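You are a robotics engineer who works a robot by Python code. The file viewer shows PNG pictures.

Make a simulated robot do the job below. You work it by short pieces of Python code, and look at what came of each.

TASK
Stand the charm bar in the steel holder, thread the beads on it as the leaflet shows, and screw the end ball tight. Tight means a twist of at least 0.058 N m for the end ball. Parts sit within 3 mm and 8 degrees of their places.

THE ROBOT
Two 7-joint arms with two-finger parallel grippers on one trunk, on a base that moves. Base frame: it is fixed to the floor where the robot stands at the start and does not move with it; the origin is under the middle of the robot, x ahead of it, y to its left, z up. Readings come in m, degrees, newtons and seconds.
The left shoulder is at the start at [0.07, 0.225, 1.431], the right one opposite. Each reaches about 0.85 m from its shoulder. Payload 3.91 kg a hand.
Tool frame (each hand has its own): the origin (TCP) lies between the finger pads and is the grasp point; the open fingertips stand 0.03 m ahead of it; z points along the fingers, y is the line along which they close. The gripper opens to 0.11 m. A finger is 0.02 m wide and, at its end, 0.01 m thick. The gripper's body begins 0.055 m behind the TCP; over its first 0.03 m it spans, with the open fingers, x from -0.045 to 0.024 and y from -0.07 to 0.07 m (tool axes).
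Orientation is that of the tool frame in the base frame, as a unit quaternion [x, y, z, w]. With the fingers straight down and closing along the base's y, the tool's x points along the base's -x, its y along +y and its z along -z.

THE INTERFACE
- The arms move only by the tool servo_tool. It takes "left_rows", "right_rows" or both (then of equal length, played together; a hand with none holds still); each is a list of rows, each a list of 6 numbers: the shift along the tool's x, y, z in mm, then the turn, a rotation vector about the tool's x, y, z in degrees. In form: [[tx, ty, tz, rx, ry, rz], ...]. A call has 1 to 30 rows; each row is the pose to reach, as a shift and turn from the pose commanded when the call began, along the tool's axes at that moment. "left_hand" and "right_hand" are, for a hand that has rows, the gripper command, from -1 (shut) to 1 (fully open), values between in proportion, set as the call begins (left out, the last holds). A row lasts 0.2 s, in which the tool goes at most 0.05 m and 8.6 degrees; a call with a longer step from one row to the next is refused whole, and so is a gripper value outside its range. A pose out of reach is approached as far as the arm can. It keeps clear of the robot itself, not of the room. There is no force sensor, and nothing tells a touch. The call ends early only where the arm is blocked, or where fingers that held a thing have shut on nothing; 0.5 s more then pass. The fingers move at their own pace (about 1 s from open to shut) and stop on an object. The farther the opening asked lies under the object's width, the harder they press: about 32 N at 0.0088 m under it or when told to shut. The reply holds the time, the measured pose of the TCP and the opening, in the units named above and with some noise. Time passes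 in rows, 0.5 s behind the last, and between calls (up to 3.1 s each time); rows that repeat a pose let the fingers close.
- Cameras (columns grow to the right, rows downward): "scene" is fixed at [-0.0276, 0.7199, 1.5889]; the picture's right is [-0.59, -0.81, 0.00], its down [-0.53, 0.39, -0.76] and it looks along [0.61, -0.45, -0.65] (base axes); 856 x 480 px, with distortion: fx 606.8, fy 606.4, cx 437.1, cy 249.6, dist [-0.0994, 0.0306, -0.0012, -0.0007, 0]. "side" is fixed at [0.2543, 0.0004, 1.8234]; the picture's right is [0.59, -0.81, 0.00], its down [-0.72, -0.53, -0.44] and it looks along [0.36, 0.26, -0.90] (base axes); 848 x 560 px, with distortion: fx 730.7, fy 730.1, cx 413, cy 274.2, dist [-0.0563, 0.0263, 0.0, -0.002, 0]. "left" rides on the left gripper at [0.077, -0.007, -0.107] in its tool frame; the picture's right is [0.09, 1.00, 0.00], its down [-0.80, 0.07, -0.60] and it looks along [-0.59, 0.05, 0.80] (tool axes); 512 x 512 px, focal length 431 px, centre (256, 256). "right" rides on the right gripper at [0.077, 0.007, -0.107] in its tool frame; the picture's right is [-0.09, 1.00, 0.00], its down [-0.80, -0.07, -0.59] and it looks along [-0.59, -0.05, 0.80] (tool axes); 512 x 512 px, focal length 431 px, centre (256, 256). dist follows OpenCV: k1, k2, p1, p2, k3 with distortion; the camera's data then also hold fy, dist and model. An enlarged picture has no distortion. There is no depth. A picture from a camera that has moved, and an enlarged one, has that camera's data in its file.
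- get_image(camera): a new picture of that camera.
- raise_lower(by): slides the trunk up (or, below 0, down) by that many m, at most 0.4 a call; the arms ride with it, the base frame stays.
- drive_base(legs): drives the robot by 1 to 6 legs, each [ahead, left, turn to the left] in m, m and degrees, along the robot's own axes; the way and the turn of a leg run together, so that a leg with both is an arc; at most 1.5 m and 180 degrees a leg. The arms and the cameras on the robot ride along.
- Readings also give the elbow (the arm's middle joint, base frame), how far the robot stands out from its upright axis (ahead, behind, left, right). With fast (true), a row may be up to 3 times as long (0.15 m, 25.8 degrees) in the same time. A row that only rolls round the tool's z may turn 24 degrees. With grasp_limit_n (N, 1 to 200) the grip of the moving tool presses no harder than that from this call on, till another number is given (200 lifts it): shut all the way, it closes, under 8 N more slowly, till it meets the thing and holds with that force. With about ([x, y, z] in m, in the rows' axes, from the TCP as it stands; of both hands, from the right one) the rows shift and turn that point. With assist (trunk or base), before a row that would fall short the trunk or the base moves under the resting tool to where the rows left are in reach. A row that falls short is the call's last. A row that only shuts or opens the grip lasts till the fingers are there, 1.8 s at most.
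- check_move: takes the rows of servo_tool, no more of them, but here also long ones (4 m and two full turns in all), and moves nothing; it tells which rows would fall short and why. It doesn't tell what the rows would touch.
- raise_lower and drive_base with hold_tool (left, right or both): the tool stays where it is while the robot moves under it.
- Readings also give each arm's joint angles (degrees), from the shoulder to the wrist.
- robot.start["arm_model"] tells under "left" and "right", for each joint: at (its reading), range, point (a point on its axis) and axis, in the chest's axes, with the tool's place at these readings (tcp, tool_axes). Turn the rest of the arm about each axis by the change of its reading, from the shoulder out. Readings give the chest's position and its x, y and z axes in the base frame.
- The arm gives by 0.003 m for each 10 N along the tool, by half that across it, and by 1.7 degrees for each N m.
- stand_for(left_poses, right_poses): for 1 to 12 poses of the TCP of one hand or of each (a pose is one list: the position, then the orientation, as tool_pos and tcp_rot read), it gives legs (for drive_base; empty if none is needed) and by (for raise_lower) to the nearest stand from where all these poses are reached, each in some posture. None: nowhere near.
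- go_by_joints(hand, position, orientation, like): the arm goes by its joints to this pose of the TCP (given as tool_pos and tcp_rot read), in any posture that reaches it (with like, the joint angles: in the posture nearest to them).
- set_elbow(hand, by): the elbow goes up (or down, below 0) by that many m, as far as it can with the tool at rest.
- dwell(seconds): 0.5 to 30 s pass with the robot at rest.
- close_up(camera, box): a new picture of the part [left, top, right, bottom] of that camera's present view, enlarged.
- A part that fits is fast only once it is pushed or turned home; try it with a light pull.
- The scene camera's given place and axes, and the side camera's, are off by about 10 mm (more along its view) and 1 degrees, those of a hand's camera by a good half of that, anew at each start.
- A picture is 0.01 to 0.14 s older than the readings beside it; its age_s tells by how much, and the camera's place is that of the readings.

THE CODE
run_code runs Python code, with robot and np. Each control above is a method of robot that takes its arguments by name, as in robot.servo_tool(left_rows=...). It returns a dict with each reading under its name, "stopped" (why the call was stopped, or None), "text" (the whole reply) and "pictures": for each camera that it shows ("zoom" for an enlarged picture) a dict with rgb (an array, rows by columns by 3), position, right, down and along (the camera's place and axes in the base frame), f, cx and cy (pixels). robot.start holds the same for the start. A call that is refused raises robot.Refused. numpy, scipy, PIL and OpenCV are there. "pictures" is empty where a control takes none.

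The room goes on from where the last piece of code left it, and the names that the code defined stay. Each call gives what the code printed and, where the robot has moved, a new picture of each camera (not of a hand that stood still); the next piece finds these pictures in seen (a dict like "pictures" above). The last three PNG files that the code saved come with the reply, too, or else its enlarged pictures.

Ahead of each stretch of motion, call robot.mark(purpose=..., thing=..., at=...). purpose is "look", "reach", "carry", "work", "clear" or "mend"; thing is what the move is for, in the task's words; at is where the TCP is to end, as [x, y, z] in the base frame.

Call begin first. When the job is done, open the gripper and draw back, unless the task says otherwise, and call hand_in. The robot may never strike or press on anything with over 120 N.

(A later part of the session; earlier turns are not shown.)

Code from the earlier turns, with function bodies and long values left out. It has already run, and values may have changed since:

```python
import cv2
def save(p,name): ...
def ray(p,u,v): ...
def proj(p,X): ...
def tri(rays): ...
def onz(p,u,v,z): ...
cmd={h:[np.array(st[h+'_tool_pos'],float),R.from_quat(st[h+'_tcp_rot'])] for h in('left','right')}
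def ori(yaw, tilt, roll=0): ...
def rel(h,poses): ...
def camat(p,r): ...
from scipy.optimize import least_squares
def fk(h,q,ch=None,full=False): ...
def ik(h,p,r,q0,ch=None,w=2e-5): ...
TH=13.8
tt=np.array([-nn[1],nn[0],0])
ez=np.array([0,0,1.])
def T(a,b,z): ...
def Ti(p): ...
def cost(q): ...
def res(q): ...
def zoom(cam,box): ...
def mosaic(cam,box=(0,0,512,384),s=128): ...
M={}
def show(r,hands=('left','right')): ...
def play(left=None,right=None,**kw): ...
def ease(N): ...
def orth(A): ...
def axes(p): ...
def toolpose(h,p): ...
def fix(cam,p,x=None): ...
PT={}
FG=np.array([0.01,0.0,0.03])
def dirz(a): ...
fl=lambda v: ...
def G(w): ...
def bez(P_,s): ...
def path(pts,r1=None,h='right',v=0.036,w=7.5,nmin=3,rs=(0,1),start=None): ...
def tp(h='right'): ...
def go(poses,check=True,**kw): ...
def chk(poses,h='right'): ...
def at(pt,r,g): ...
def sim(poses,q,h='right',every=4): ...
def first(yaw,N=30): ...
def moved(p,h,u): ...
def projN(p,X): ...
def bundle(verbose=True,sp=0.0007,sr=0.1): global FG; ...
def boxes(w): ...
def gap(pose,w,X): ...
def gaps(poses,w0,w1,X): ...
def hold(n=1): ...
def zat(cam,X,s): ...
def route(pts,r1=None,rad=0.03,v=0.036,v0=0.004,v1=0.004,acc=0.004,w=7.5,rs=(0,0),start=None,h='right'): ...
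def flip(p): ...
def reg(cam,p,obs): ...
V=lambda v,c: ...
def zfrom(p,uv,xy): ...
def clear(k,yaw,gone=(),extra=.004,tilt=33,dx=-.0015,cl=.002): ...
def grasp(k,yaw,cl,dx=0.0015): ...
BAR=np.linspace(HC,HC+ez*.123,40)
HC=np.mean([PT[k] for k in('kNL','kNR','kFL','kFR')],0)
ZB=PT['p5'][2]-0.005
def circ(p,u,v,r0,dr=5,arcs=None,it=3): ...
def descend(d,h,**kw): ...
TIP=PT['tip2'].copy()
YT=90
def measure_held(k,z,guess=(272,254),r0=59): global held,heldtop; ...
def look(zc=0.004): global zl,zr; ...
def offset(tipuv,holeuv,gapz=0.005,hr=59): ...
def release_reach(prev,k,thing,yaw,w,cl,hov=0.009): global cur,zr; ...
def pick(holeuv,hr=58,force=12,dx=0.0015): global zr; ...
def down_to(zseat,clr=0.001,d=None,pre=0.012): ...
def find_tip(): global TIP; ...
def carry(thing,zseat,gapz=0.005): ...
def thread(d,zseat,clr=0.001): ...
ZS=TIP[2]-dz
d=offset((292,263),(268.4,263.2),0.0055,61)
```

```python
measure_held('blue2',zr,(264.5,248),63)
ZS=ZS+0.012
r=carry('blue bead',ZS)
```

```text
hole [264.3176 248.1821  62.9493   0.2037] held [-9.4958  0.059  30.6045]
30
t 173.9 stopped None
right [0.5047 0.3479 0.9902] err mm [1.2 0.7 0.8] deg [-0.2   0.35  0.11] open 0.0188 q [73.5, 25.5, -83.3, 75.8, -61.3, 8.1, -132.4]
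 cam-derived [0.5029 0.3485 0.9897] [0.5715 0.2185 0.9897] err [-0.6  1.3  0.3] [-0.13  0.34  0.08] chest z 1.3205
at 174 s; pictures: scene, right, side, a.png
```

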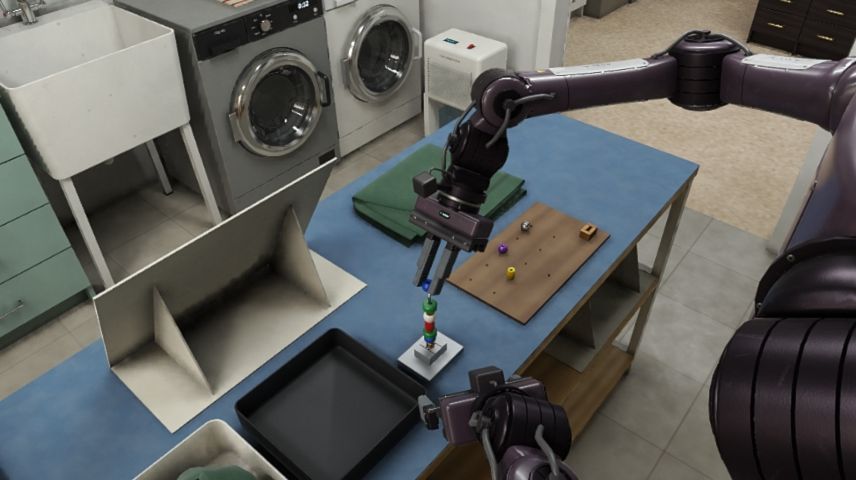

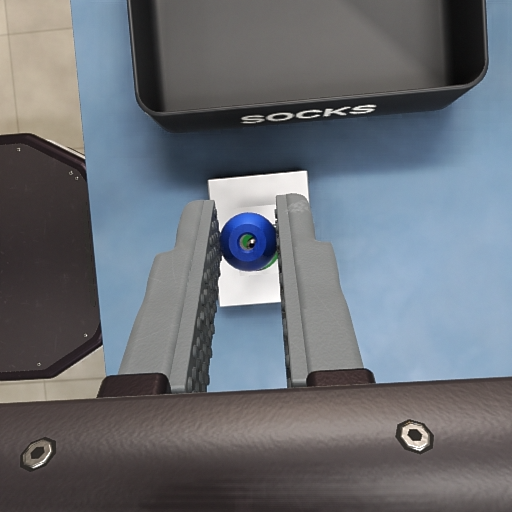

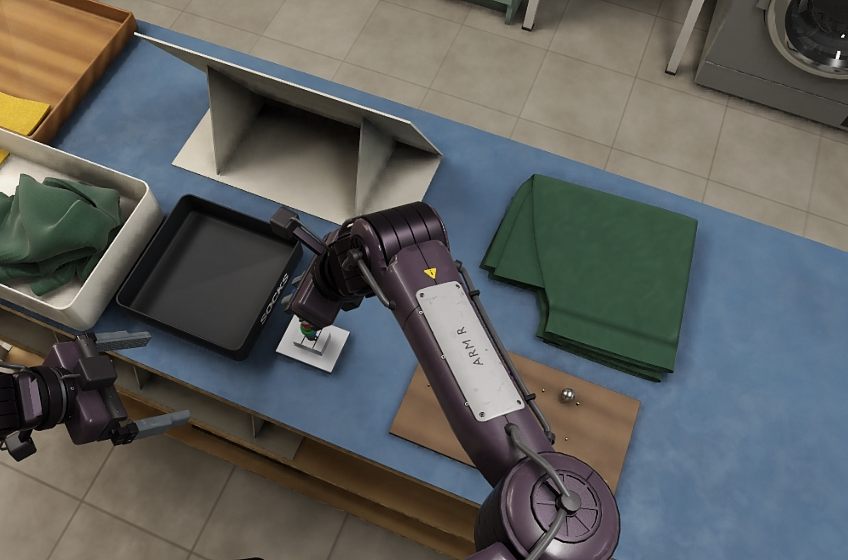

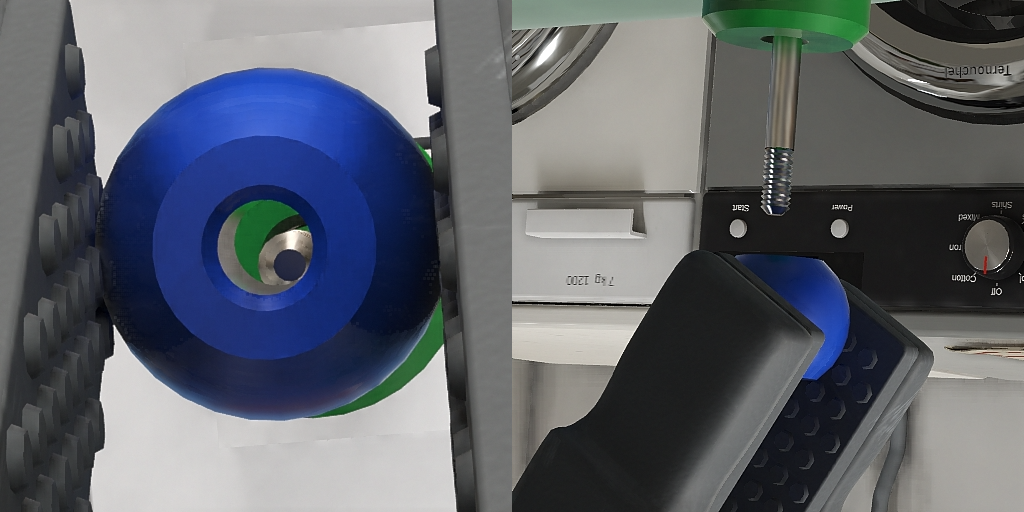

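```python
d=offset((290,265),(264.3,248.2),0.0055,63)
r=thread(d*0.6,ZS)
qn=np.array(r['right_joint angles']); chest=[np.array(r['chest position']),np.array(r['chest axes'])]
p0=cmd['right'][0]; w1=p0-dirz(TH+YT)*0.06
for yb in(70,90,110):
    rb=ori(TH+yb,0); pb=PT['ball'].copy(); pb[2]=ZB+0.003+FG[2]
    a=route([w1,pb+ez*0.06,pb],rb,rad=[(0.03,0.05),(0.08,0.03)],rs=(0.04,0.03))
    rs_=ori(TH+130,0); ps=TIP+ez*(0.003+FG[2])
    b=route([pb+ez*0.07,ps+ez*0.03-tt*0.09,ps+ez*0.03,ps],rs_,start=a[-1],rs=(0.03,0.03))
    c=[(ps-ez*0.0001*i,ori(TH+130-i*22,0)) for i in range(1,15)]
    print(yb,chk(a)); print(chk(a+b)); print(chk(a[::3]+b[::3]+c))
    if yb==90: sim(a+b+c,qn,every=5)
```

```text
hole [264.3561 247.9063  63.0468   0.2399] tip [289.7647 265.0838  15.987    0.2327]
offset [ 0.0227 -1.6349  0.    ]
shift [ -0.0696  -0.7366 -28.534 ]
t 176.4 stopped None
right [0.5021 0.3468 0.9616] err mm [-1.5  0.3  0.7] deg [-0.07  0.1   0.13] open 0.0188 q [71.2, 24.7, -84.9, 73.6, -58.4, 7.6, -134.7]
 cam-derived [0.502  0.3479 0.9617] [0.5705 0.2181 0.9617] err [-1.6  1.4  0.9] [0.07 0.22 0.19] chest z 1.3205
70 every row is in reach
every row is in reach
right hand would fall short: row 25, 26, 27, 28 (row 25: joint 3, 7 at its end (1 is at the shoulder); short by 0.002 m and 76.0 degrees; another posture of the arm reaches the last pose; with assist the robot looks for a place from which the rows are in reach)
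90 every row is in reach
every row is in reach
right hand would fall short: row 25, 26, 27, 28 (row 25: joint 3, 7 at its end (1 is at the shoulder); short by 0.002 m and 76.0 degrees; another posture of the arm reaches the last pose; with assist the robot looks for a place from which the rows are in reach)
    4 [  72.   32.  -86.   75.  -60.   11. -140.] 0.0 [ 0.35 -0.16  1.24]
    9 [  78.   35.  -95.   61.  -68.   11. -153.] 0.0 [ 0.35 -0.17  1.26]
    14 [  77.   26. -109.   31.  -66.   16. -170.] 0.0 [ 0.37 -0.13  1.25]
    19 [  72.   17. -123.   17.  -59.   29. -166.] 0.0 [ 0.37 -0.08  1.22]
    24 [  85.   30. -114.   46.  -67.   15. -164.] 0.0 [ 0.36 -0.15  1.29]
    29 [  92.   26. -110.   70.  -73.    8. -157.] 0.0 [ 0.37 -0.13  1.32]
    34 [  95.    8. -107.   68.  -77.   10. -158.] 0.0 [ 0.39 -0.04  1.34]
    39 [  91.   -1. -109.   58.  -74.   11. -159.] 0.0 [0.4  0.01 1.32]
    44 [ 83.  -0. -92.  53. -84.  -5. -57.] 0.0 [0.39 0.01 1.28]
    49 [ 82.  -0. -92.  53. -84.  -5.  53.] 0.0 [0.39 0.01 1.28]
    53 [ 82.  -0. -92.  53. -84.  -5. 141.] 0.0 [0.39 0.01 1.28]
110 every row is in reach
every row is in reach
right hand would fall short: row 25, 26, 27, 28 (row 25: joint 3, 7 at its end (1 is at the shoulder); short by 0.002 m and 76.0 degrees; another posture of the arm reaches the last pose; with assist the robot looks for a place from which the rows are in reach)
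at 176 s; pictures: scene, right, side, a.png
```

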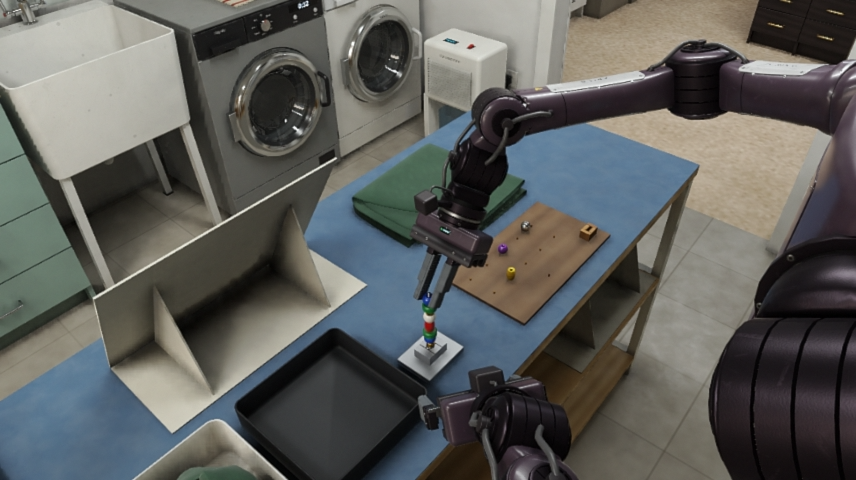

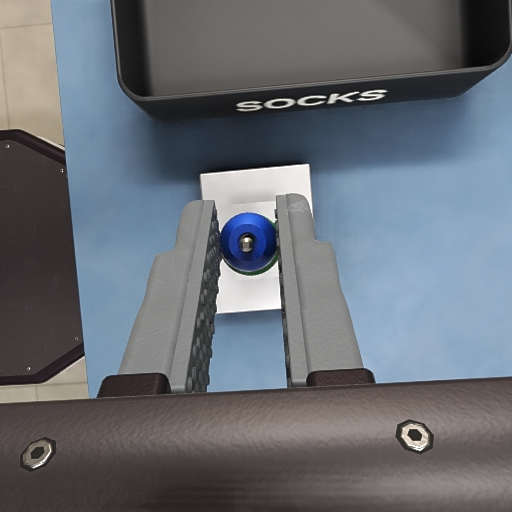

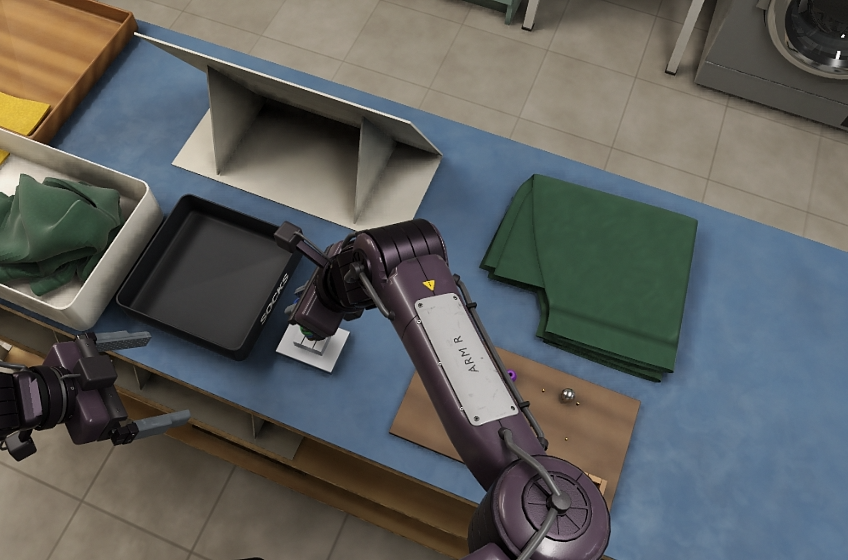

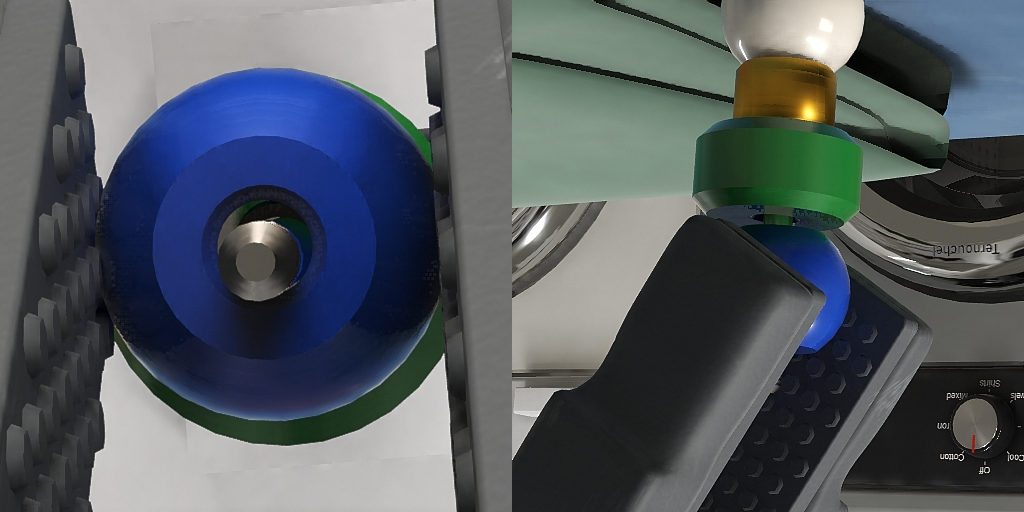

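```python
def sphere(p,pts):
    D_=np.array([ray(p,*q)[1] for q in pts]); w=np.linalg.lstsq(D_,np.ones(len(D_)),rcond=None)[0]; c=1/np.linalg.norm(w)
    return (p['position'],w*c),np.sqrt(1-c*c)
f1=fix('right',M['ballz']); f2=fix('right',M['ballz2'])
ra,sa=sphere(f1,[(447,258),(268,87),(265,434),(87,262)]); rb_,sb=sphere(f2,[(68,235),(230,75),(416,265),(258,423)])
X,e=tri([ra,rb_]); print(Ti(X),X[2]-ZB,e,sa*np.linalg.norm(X-ra[0]),sb*np.linalg.norm(X-rb_[0]),Ti(PT['ball']))
p0=cmd['right'][0]; w1=p0-dirz(TH+YT)*0.06
rb=ori(TH+70,0); pb=PT['ball'].copy(); pb[2]=ZB+0.003+FG[2]; pb-=np.array([0.0003,0,0.0004])
a=route([w1,pb+ez*0.065,pb+ez*0.012],rb,rad=[(0.03,0.05),(0.08,0.025)],rs=(0.045,0.03),acc=0.003,v1=0.002); gaps(a,.03,.03,BAR)
assert chk(a).startswith('every')
robot.mark(purpose='clear',thing='blue bead',at=fl(w1))
go(hold(),check=False,right_hand=G(0.031))
robot.mark(purpose='reach',thing='end ball',at=fl(pb))
r=go(a,check=False)
zr=zoom('right',[183,160,311,288]); zl=zat('left',HC+ez*0.065,200); save(np.hstack([zr['rgb'],flip(zl)]),'a.png')
zs=zat('scene',PT['ball'],60); save(zs,'b.png')
```

```text
[ 0.6361 -0.1492  0.8239] 0.015617558381860408 [0.1, 0.1] 0.009712702726007064 0.009456825247081212 [ 0.6372 -0.1491  0.8181]
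gaps [14, 14, 17, 28, 43, 62, 84, 109, 137, 168, 185, 202, 220, 238, 255, 270, 282, 287, 286, 286, 286, 286]
t 177.9 stopped None
right [0.5027 0.3462 0.9606] err mm [-0.9 -0.3 -0.3] deg [-0.06  0.06  0.28] open 0.0308 q [71.2, 24.8, -84.9, 73.5, -58.5, 7.8, -134.8]
 cam-derived [0.5036 0.3459 0.9621] [0.5715 0.2158 0.9621] err [-0.1 -0.6  1.2] [-0.06  0.25  0.15] chest z 1.3205
t 183.3 stopped None
right [0.6538 0.0079 0.8508] err mm [-0.3  0.7 -0.2] deg [-0.09 -0.24  0.04] open 0.0308 q [73.6, 21.8, -113.7, 24.2, -62.1, 19.3, -149.3]
 cam-derived [0.6535 0.0072 0.8506] [ 0.6364 -0.1489  0.8506] err [-0.6  0.  -0.4] [ 0.03 -0.18 -0.08] chest z 1.3208
at 183 s; pictures: scene, right, side, a.png, b.png
```

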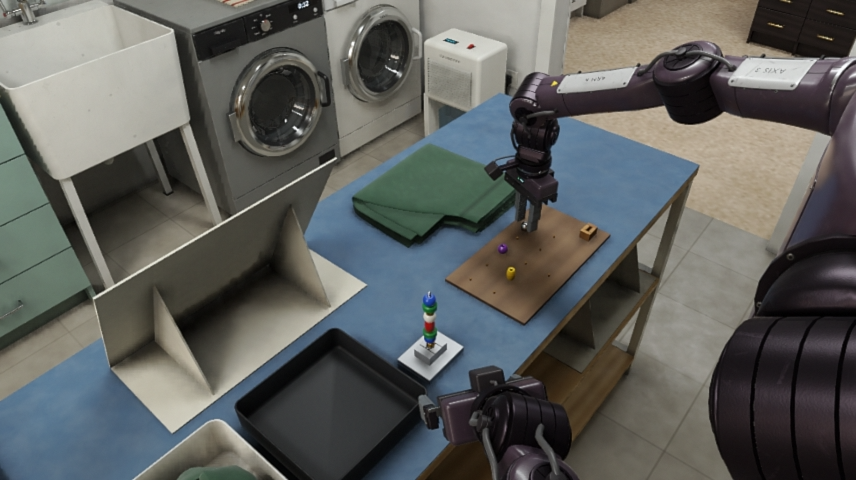

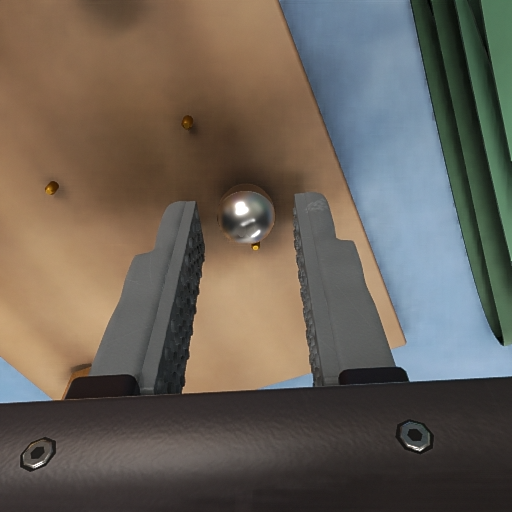

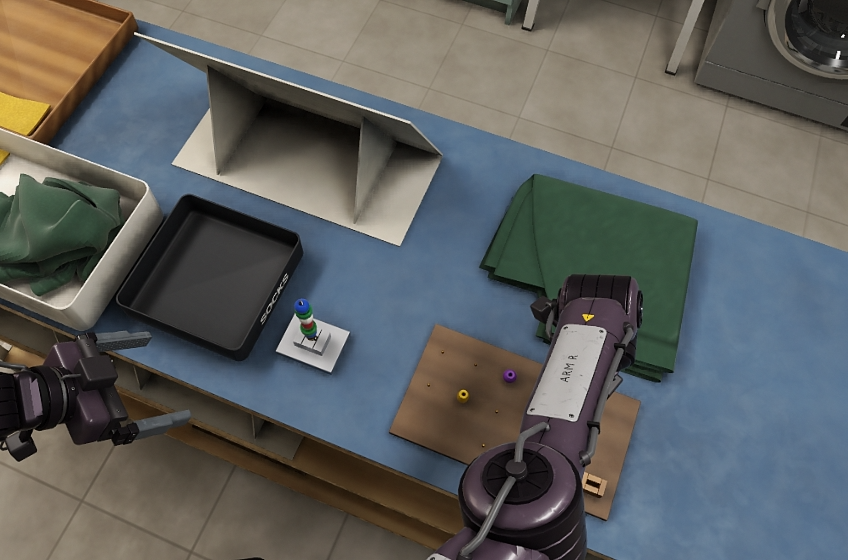

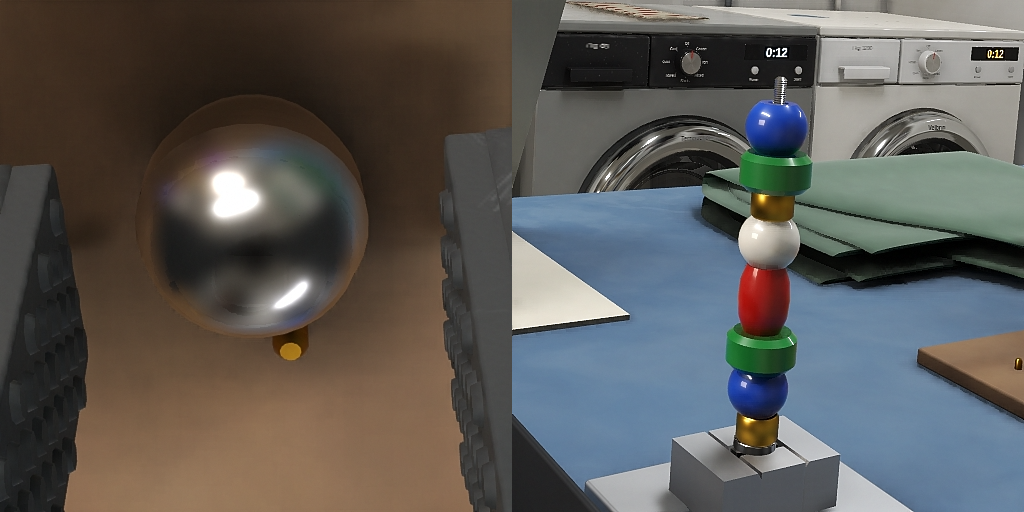

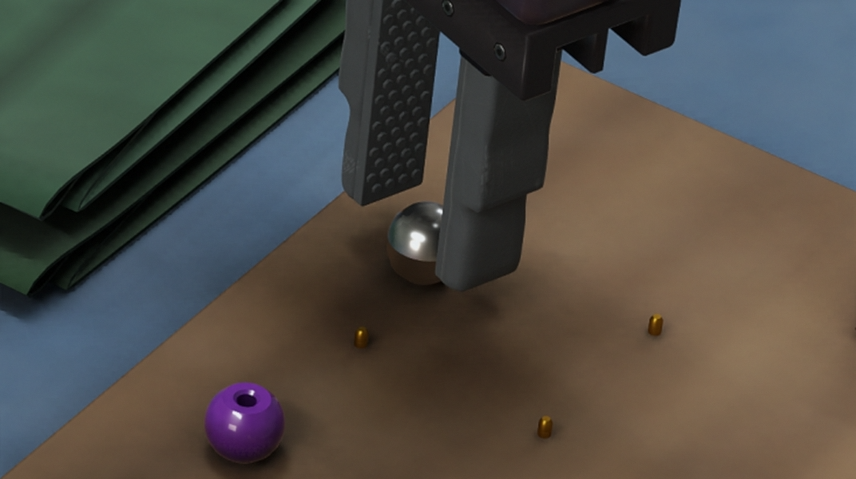

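```python
m=mosaic('right',(20,80,404,336)); save(m,'a.png')
```

```text
at 183 s; pictures: a.png
```

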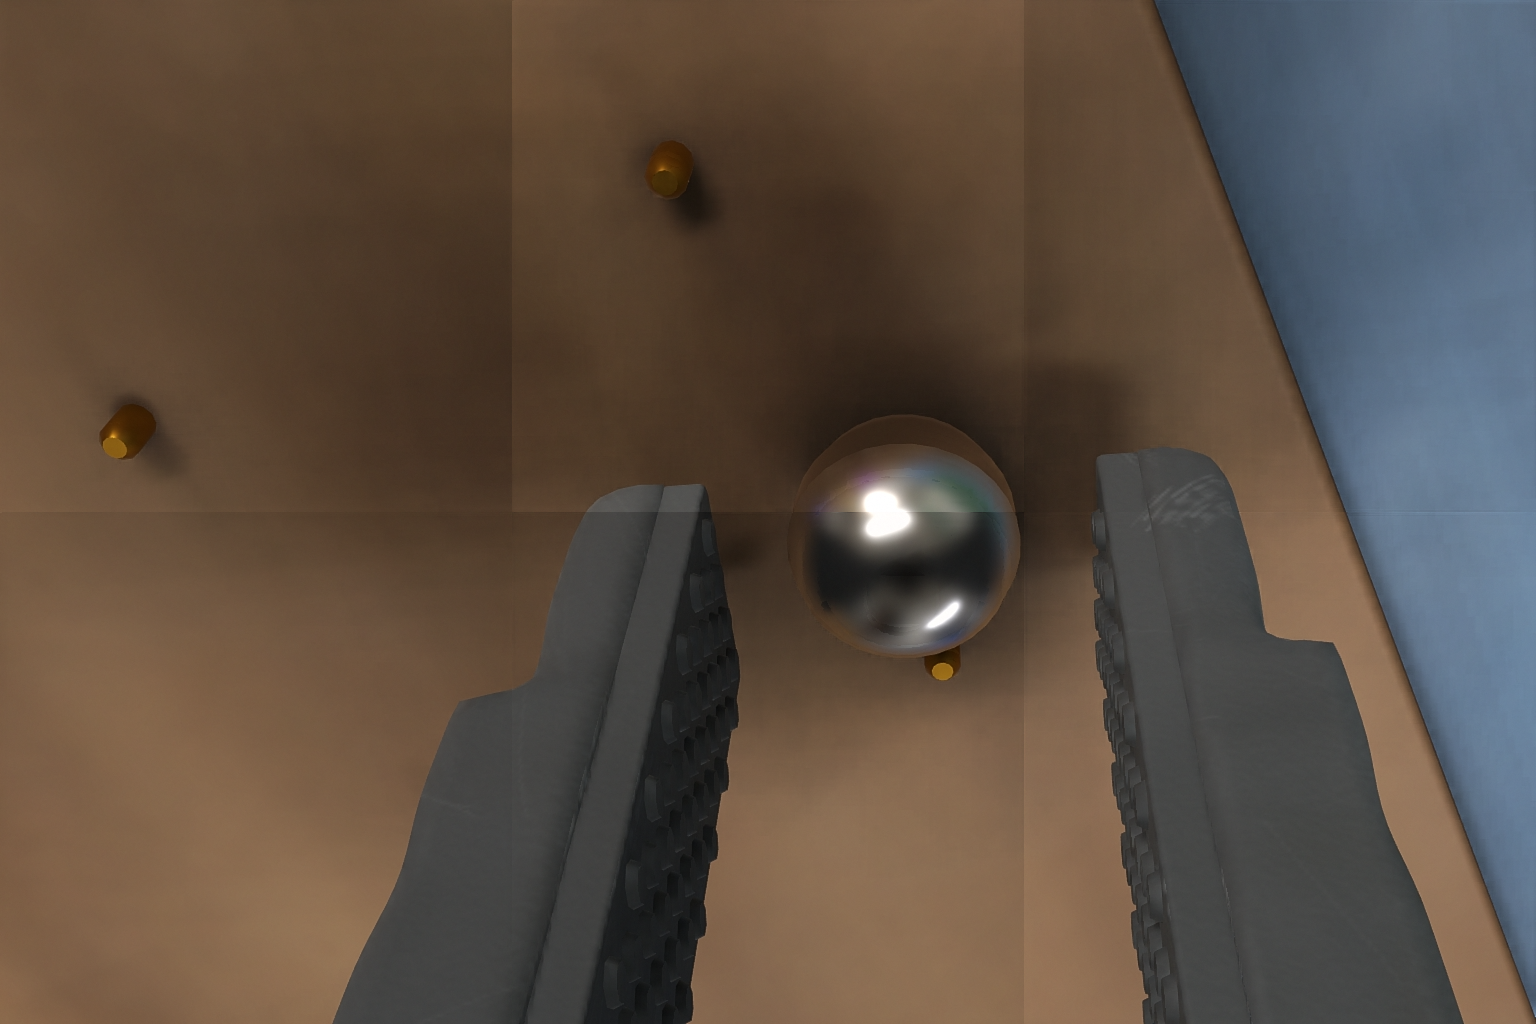

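```python
f3=reg('right',m,dict(p6=(115,447),p8=(665,182),p9=(942,671.5))); sh=f3['position']-fix('right',m)['position']
a,b=toolpose('right',m); a=a+sh
ring=[(f3,[(789,542),(902,444),(1020,540)]),(f1,[(87,262),(262,87),(260,434)]),(f2,[(416,265),(370,372)])]
def f(x): return np.array([np.linalg.norm(onz(p,*q,x[2])[:2]-x[:2])-x[3] for p,Q in ring for q in Q])*1000
s=least_squares(f,np.r_[PT['ball'],0.0105],x_scale=.001); print(Ti(s.x[:3]),'ring height',s.x[2]-ZB,'r',s.x[3],s.fun.round(2))
for X in(PT['ball'],s.x[:3]): print('in tool',b.inv().apply(X-a)*1000,(Ti(X)-Ti(a+b.apply([0,0,.02])))*1000)
print('tip height',(a+b.apply([0,0,FG[2]]))[2]-ZB,(a-cmd['right'][0])*1000)
```

```text
right shift [ 1.27 -0.67 -0.12] res [-0.6 -0.3 -0.3  1.4  1.2 -1.3]
[ 0.6371 -0.1487  0.8219] ring height 0.013599743799624475 r 0.01000361483869428 [-0.41  0.93  0.3   0.27 -0.84  0.91 -0.87 -0.29]
in tool [ 0.5847 -0.5551 32.391 ] [ -0.2824   0.7361 -12.3921]
in tool [ 0.9477 -0.783  28.6159] [-0.3835  1.1564 -8.6174]
tip height 0.014123383223531016 [ 0.6887 -0.6566 -0.4768]
at 183 s; pictures: none, as the robot has not moved
```

```python
r=descend(T(-0.0003,0.0005,0),0.0105)
m2=mosaic('right',(20,80,404,336))
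r=go(hold(),check=False,right_hand=-1,grasp_limit_n=12)
m3=mosaic('right',(20,80,404,336)); save(m3,'a.png')
find_tip_ok=True
zt1=zat('scene',TIP,60); zt2=zat('side',TIP,70); save(np.hstack([zt1['rgb'][:470,200:660],zt2['rgb'][50:520,200:660]]),'b.png')
print(proj(fix('scene',zt1),TIP)-[200,0],proj(fix('side',zt2),TIP)-[200-460,50])
```

```text
t 184.9 stopped None
right [0.6529 0.0065 0.8389] err mm [-0.8 -1.1 -1.6] deg [ 0.08 -0.09  0.04] open 0.0308 q [72.3, 19.3, -118.4, 20.6, -59.6, 23.9, -147.7]
 cam-derived [0.6531 0.0059 0.8393] [ 0.6356 -0.1501  0.8393] err [-0.6 -1.7 -1.2] [ 0.07  0.03 -0.06] chest z 1.3217
t 187.5 stopped None
right [0.653  0.0076 0.8407] err mm [-0.7  0.   0.2] deg [0.26 0.23 0.04] open 0.0191 q [72.4, 19.2, -119.5, 20.6, -59.2, 25.0, -147.0]
 cam-derived [0.6532 0.0077 0.8413] [ 0.6361 -0.1483  0.8413] err [-0.6  0.1  0.8] [ 0.26  0.18 -0.01] chest z 1.3216
[229.1787 237.8872] [687.5815 232.1152]
at 187 s; pictures: scene, right, side, a.png, b.png
```

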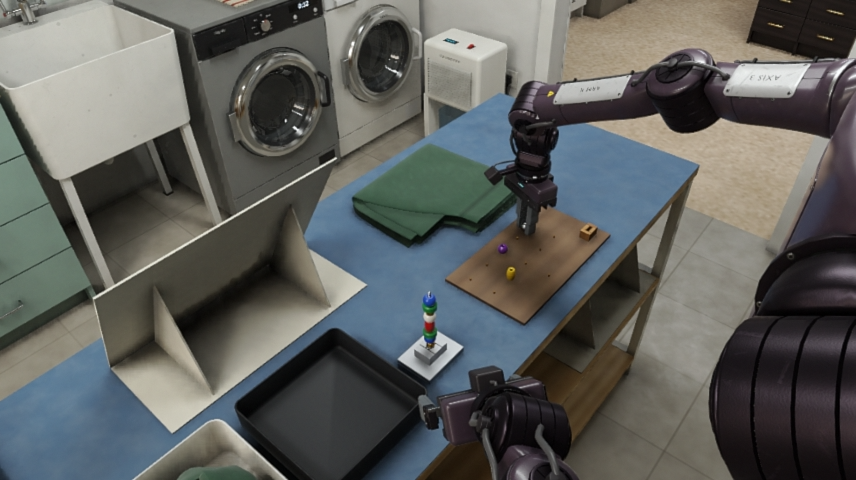

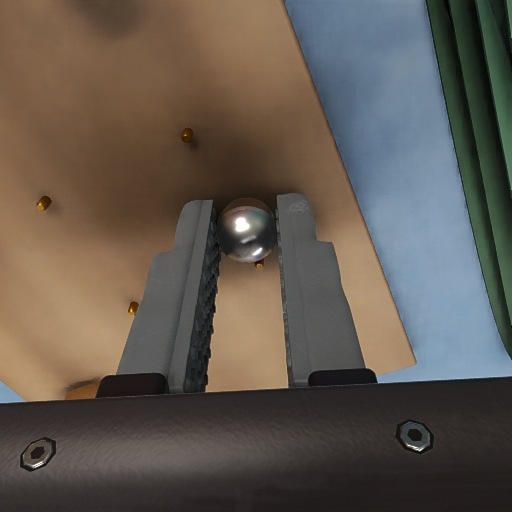

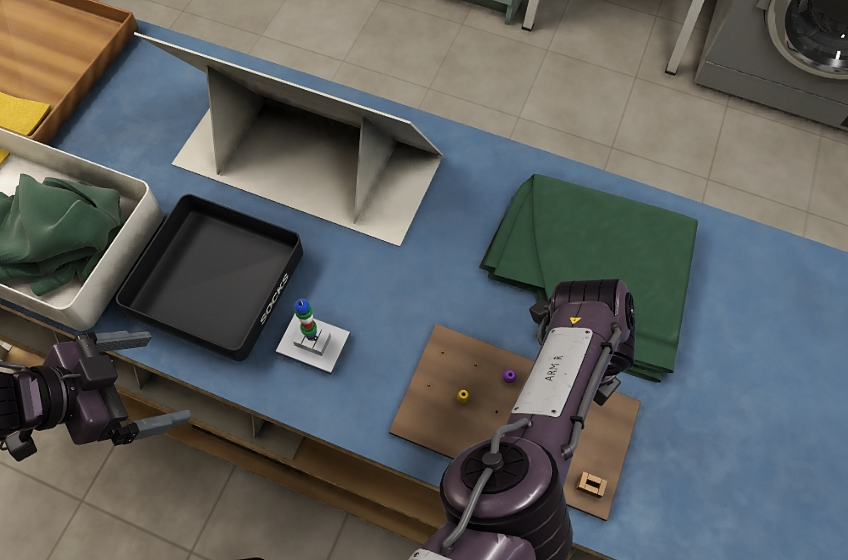

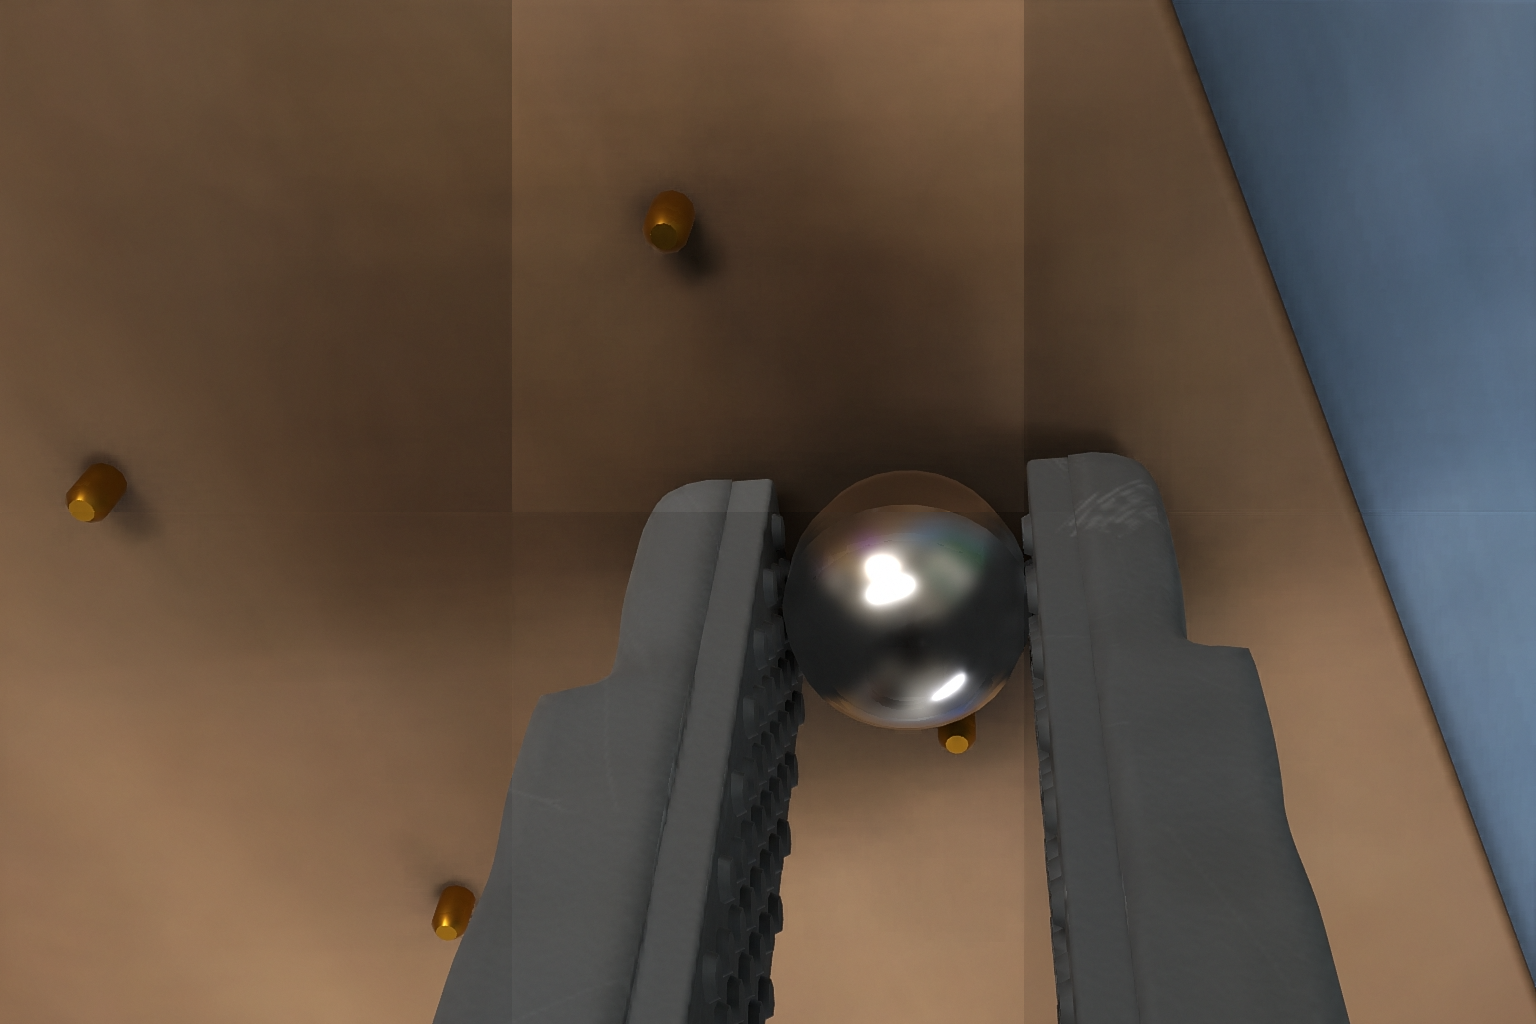

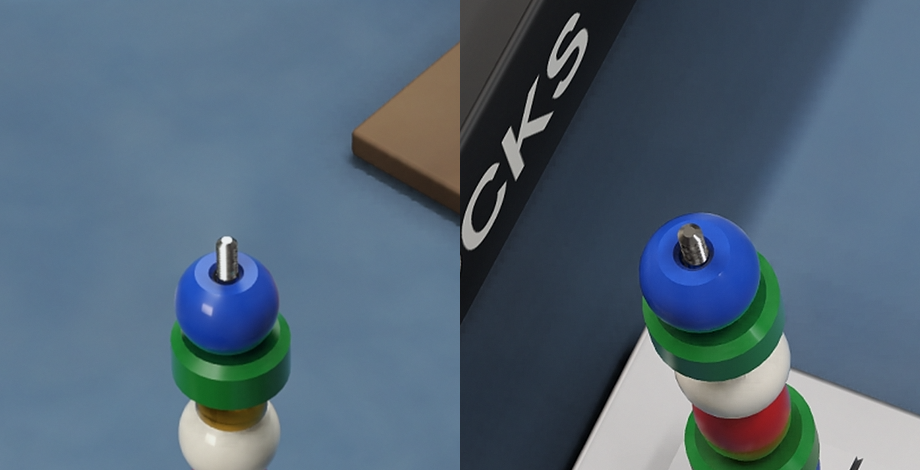

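```python
f4=reg('right',m3,dict(p6=(81,510),p8=(663,236),p9=(957,744.5),p7=(446,933))); a,b=toolpose('right',m3); a=a+f4['position']-fix('right',m3)['position']
# how far the ball moved in the grip: compare the same outline points before and after
zr_=ZB+0.0115
c0=(onz(f3,789,542,zr_)+onz(f3,1020,540,zr_))/2; e0=onz(f3,902,444,zr_); e1=onz(f4,905,505,zr_); c1=(onz(f4,784,607,zr_)+onz(f4,1029,605,zr_))/2
print('moved',Ti(c1-c0)*1000,Ti(e1-e0)*1000)
X=PT['ball'].copy(); X[2]=ZB; held=b.inv().apply(X-a); print('ball bottom in tool',held*1000)
held[1]=0
rS=ori(TH+130,0); top=at(TIP+ez*0.005,rS,held)-np.array([0,0.0008,0.0004]); p0=cmd['right'][0]
w1=p0+ez*0.07; w2=top+ez*0.025; u=(w2-w1); u[2]=0; u/=np.linalg.norm(u)
a=route([w1,w2-u*0.09,w2,top],rS,rad=[(0.04,0.06),(0.1,0.045),(0.045,0.017)],acc=0.0018,v0=0.004,v1=0.0012,rs=(0.05,0.025)); print(len(a))
robot.mark(purpose='carry',thing='end ball',at=fl(top-ez*0.007))
r=go(a)
zr=zoom('right',[183,140,311,268]); zl=zat('left',TIP+ez*0.004,86); save(np.hstack([zr['rgb'],zl['rgb']]),'a.png')
zs=zat('scene',TIP,60); save(zs,'b.png'); print(r['text'])
```

```text
right shift [ 0.67 -0.79 -1.98] res [-0.8 -0.5  0.6  1.4  0.2 -0.6 -0.  -0.7]
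moved [-0.4729  1.0789  0.    ] [-0.4122  1.0236  0.    ]
ball bottom in tool [ 0.2006  0.6741 31.0492]
30
t 194.3 stopped None
right [0.501  0.3566 0.9896] err mm [-0.9  1.3 -0. ] deg [-0.11  0.04 -0.05] open 0.0191 q [97.7, -2.0, -118.7, 63.5, -66.9, 19.3, -152.3]
 cam-derived [0.5022 0.3561 0.9901] [0.5727 0.226  0.9901] err [0.3 0.8 0.5] [-0.23  0.1   0.02] chest z 1.3201
t: 194.3
left_tool_pos: [0.3007, 0.4299, 0.9743]
left_tcp_rot: [0.166, 0.902, -0.074, 0.392]
left_opening: 0.1098
left_joint angles: [-33.6, 12.5, 6.1, 135.9, -49.3, -43.3, 25.7]
left_elbow: [-0.1673, 0.4756, 1.0646]
right_tool_pos: [0.501, 0.3566, 0.9896]
right_tcp_rot: [0.311, 0.95, -0.001, 0.0]
right_opening: 0.0191
right_joint angles: [97.7, -2.0, -118.7, 63.5, -66.9, 19.3, -152.3]
right_elbow: [0.3792, 0.1071, 1.3505]
right joints allow a turn about the tool's z of: [330.0, -40.0]
trunk travel left (down, up): [-0.815, 0.125]
robot x, y, heading: [-0.0267, 0.2135, 14.0]
stands out: [0.605, 0.265, 0.352, 0.287]
chest position: [-0.0209, 0.2117, 1.3201]
chest axes: [[0.9706, 0.2406, -0.0032], [-0.2406, 0.9706, -0.001], [0.0029, 0.0017, 1.0]]
at 194 s; pictures: scene, right, side, a.png, b.png
```

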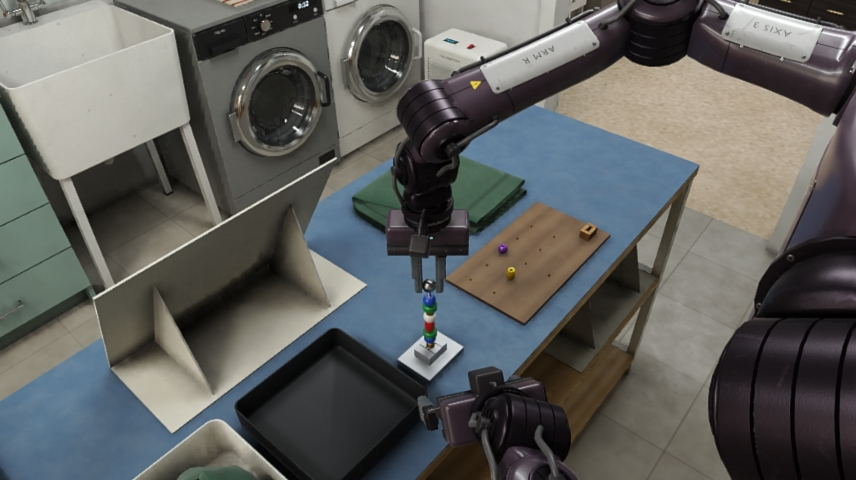

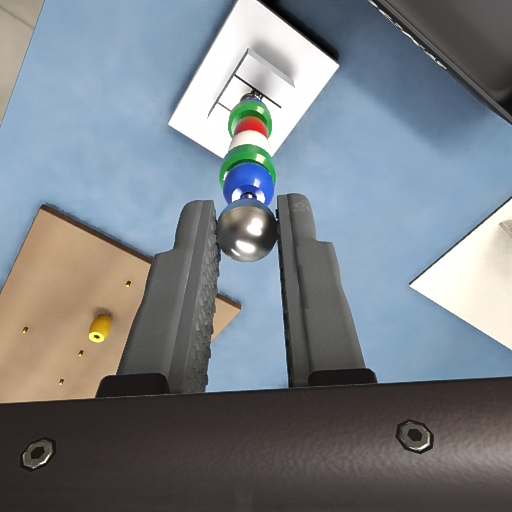

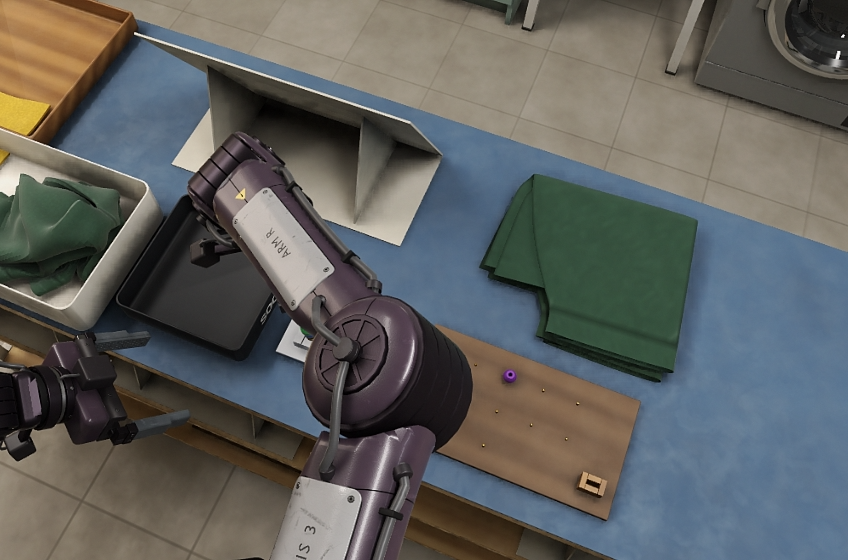

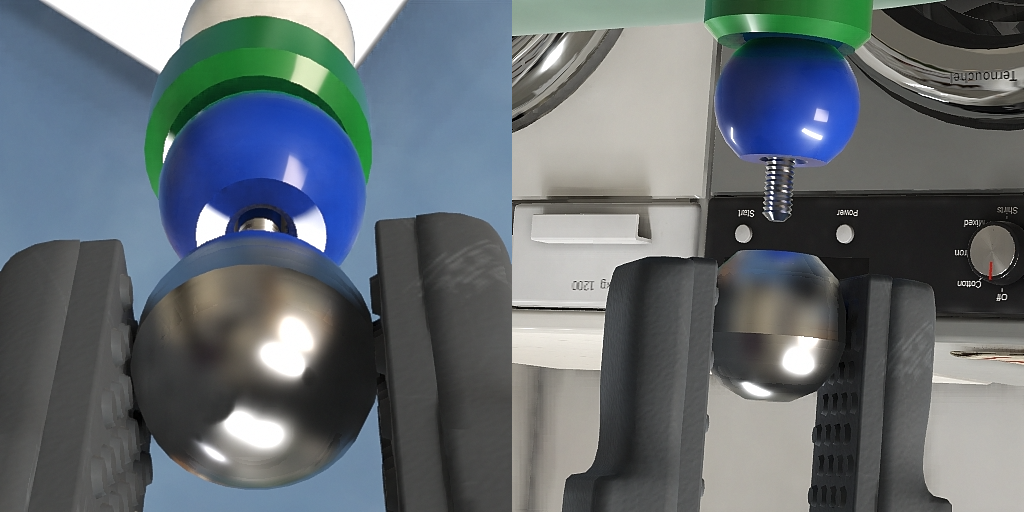

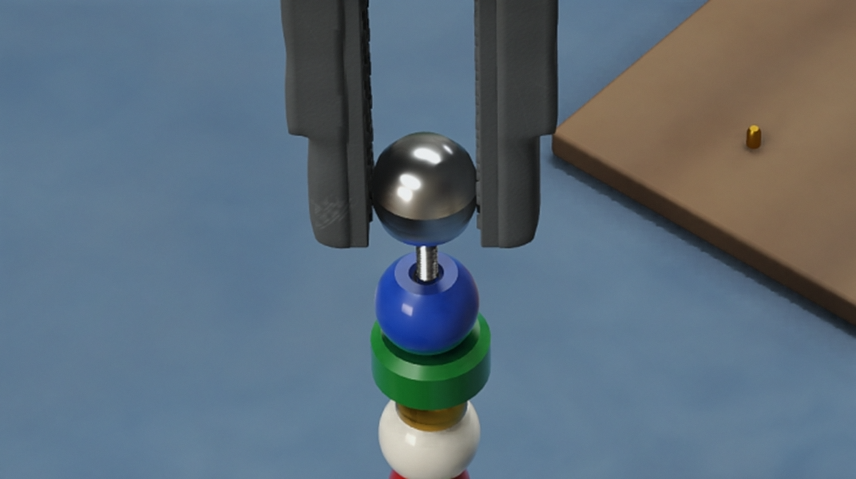

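```python
PT['tip3'],e=tri([ray(fix('scene',zt1),427,240),ray(fix('side',zt2),429,281)]); print((Ti(PT['tip3'])-Ti(HC))*1000,e); PT['tip3'][2]=PT['tip2'][2]
fl_=reg('left',zl,dict(tip3=(265,220))); fs_=fix('scene',zs)
m5=mosaic('right',(128,20,384,276)); save(m5,'a.png')
zl2=zat('left',TIP+ez*0.01,50); save(zl2,'b.png')
```

```text
[  0.6571   0.6018 123.0463] [0.0, 0.0]
left shift [-0.19 -0.74  0.74] res [-0.1  0.1]
at 194 s; pictures: a.png, b.png
```

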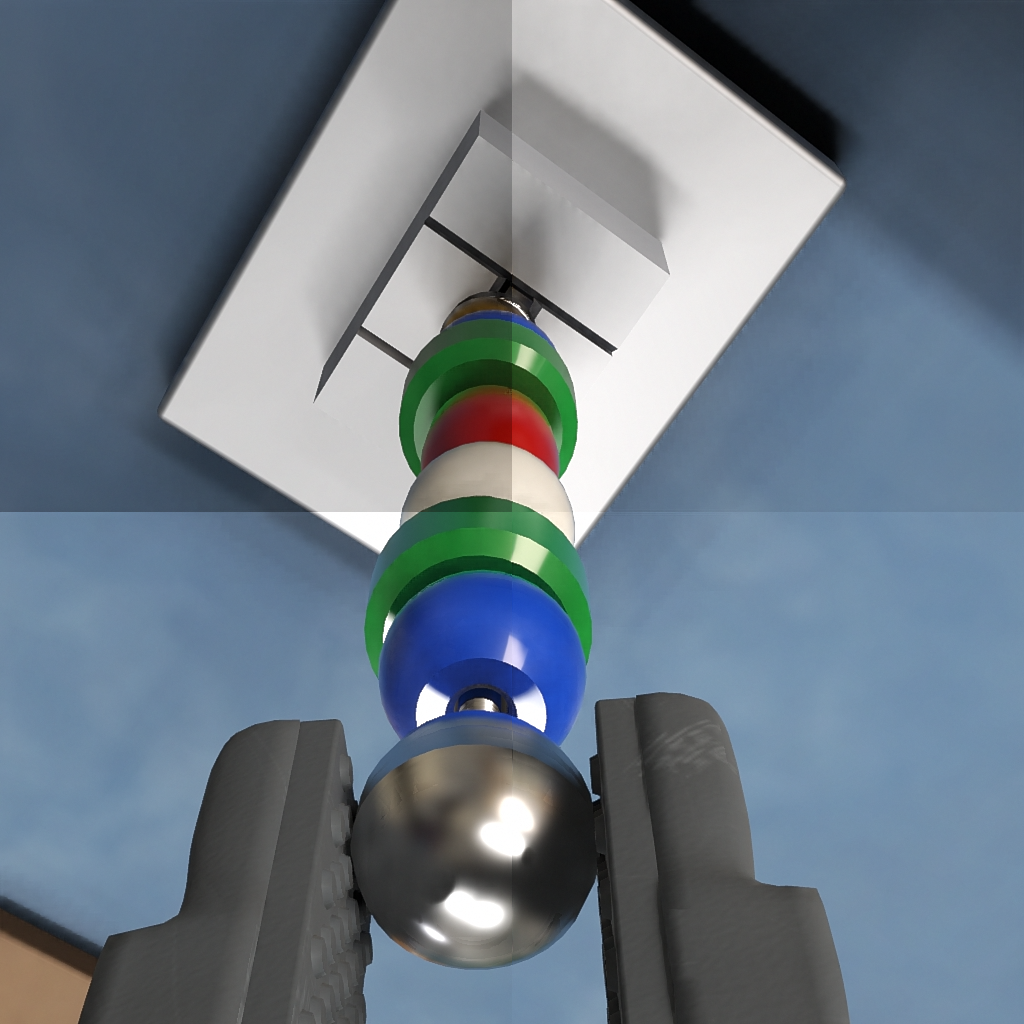

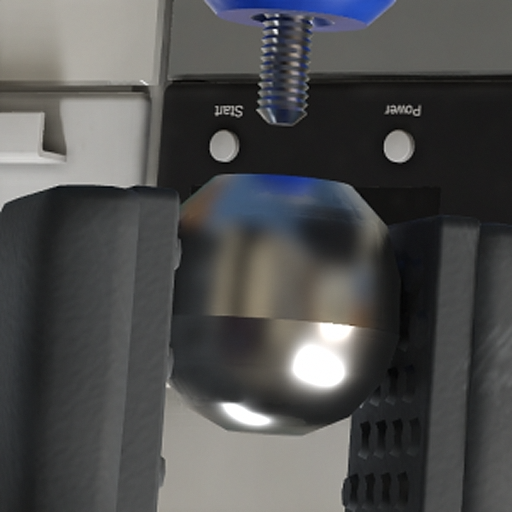

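```python
fl_=reg('left',zl2,dict(tip3=(282,124)))
fr_=reg('right',m5,dict(hFL=(845,184),hNR=(159,416),kNL=(479,135),kFL=(670,273),kNR=(314,402)))
views=[(fl_,[(285,316),(400,335)]),(fr_,[(353,845),(474,744),(598,845)]),(fs_,[(425,222),(373,186),(476,186)])]
A_=np.radians(np.arange(0,360,0.25))
def f(x):
    C=x[:3]+x[3]*np.c_[np.cos(A_),np.sin(A_),0*A_]; out=[]
    for p,Q in views:
        U=projN(p,C).astype('f4')
        out+=[cv2.pointPolygonTest(U,(float(q[0]),float(q[1])),True) for q in Q]
    return np.array(out)
s=least_squares(lambda y:f(np.r_[PT['tip3'],0]+y/1000),[0.3,0.3,16.3,10],diff_step=0.02); print(Ti(s.x[:3]),s.x[3],s.fun.round(1))
a,b=toolpose('right',m5); a=a+fr_['position']-fix('right',m5)['position']
print('ring in tool',b.inv().apply(PT['tip3']+s.x[:3]/1000-a)*1000,'tip in tool',b.inv().apply(PT['tip3']-a)*1000,'true-cmd',(a-cmd['right'][0])*1000)
```

```text
left shift [-0.22 -0.78  0.63] res [-0.1  0. ]
right shift [-0.09  0.47 -0.14] res [ 0.6 -0.9  0.3 -1.5 -0.1  0.3 -0.5  1.1 -0.2  0.7]
[-0.9368  1.1769 16.0382] 9.94007918802488 [-1.  -2.7 -1.4  2.1  1.7 -3.4  0.8  2.4]
ring in tool [ 1.3621  0.0854 19.9718] tip in tool [-0.1258  0.1137 36.0115] true-cmd [0.1942 1.271  0.3623]
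at 194 s; pictures: none, as the robot has not moved
```

```python
held=np.array([0.00125,0,0.032])
p0=cmd['right'][0]; d=T(0.0008,-0.0009,0)
r=go(route([p0+d-ez*0.002,p0+d-ez*0.0068],rad=0.001,v=0.0015,v0=0.001,v1=0.0006,acc=0.0003),check=False)
def lookb(name='a.png'):
    global zl,zr
    zl=zat('left',TIP+ez*0.002,64); zr=zoom('right',[183,140,311,268]); save(np.hstack([zr['rgb'],zl['rgb']]),name)
lookb()
```

```text
t 195.7 stopped None
right [0.5016 0.3534 0.9836] err mm [-1.3 -1.2  0.8] deg [-0.22  0.07 -0.05] open 0.0191 q [97.0, -1.9, -119.1, 63.3, -66.4, 19.0, -152.5]
 cam-derived [0.5028 0.3543 0.9832] [0.5728 0.2242 0.9832] err [-0.1 -0.2  0.4] [-0.13  0.01  0.01] chest z 1.3201
at 196 s; pictures: scene, right, side, a.png
```

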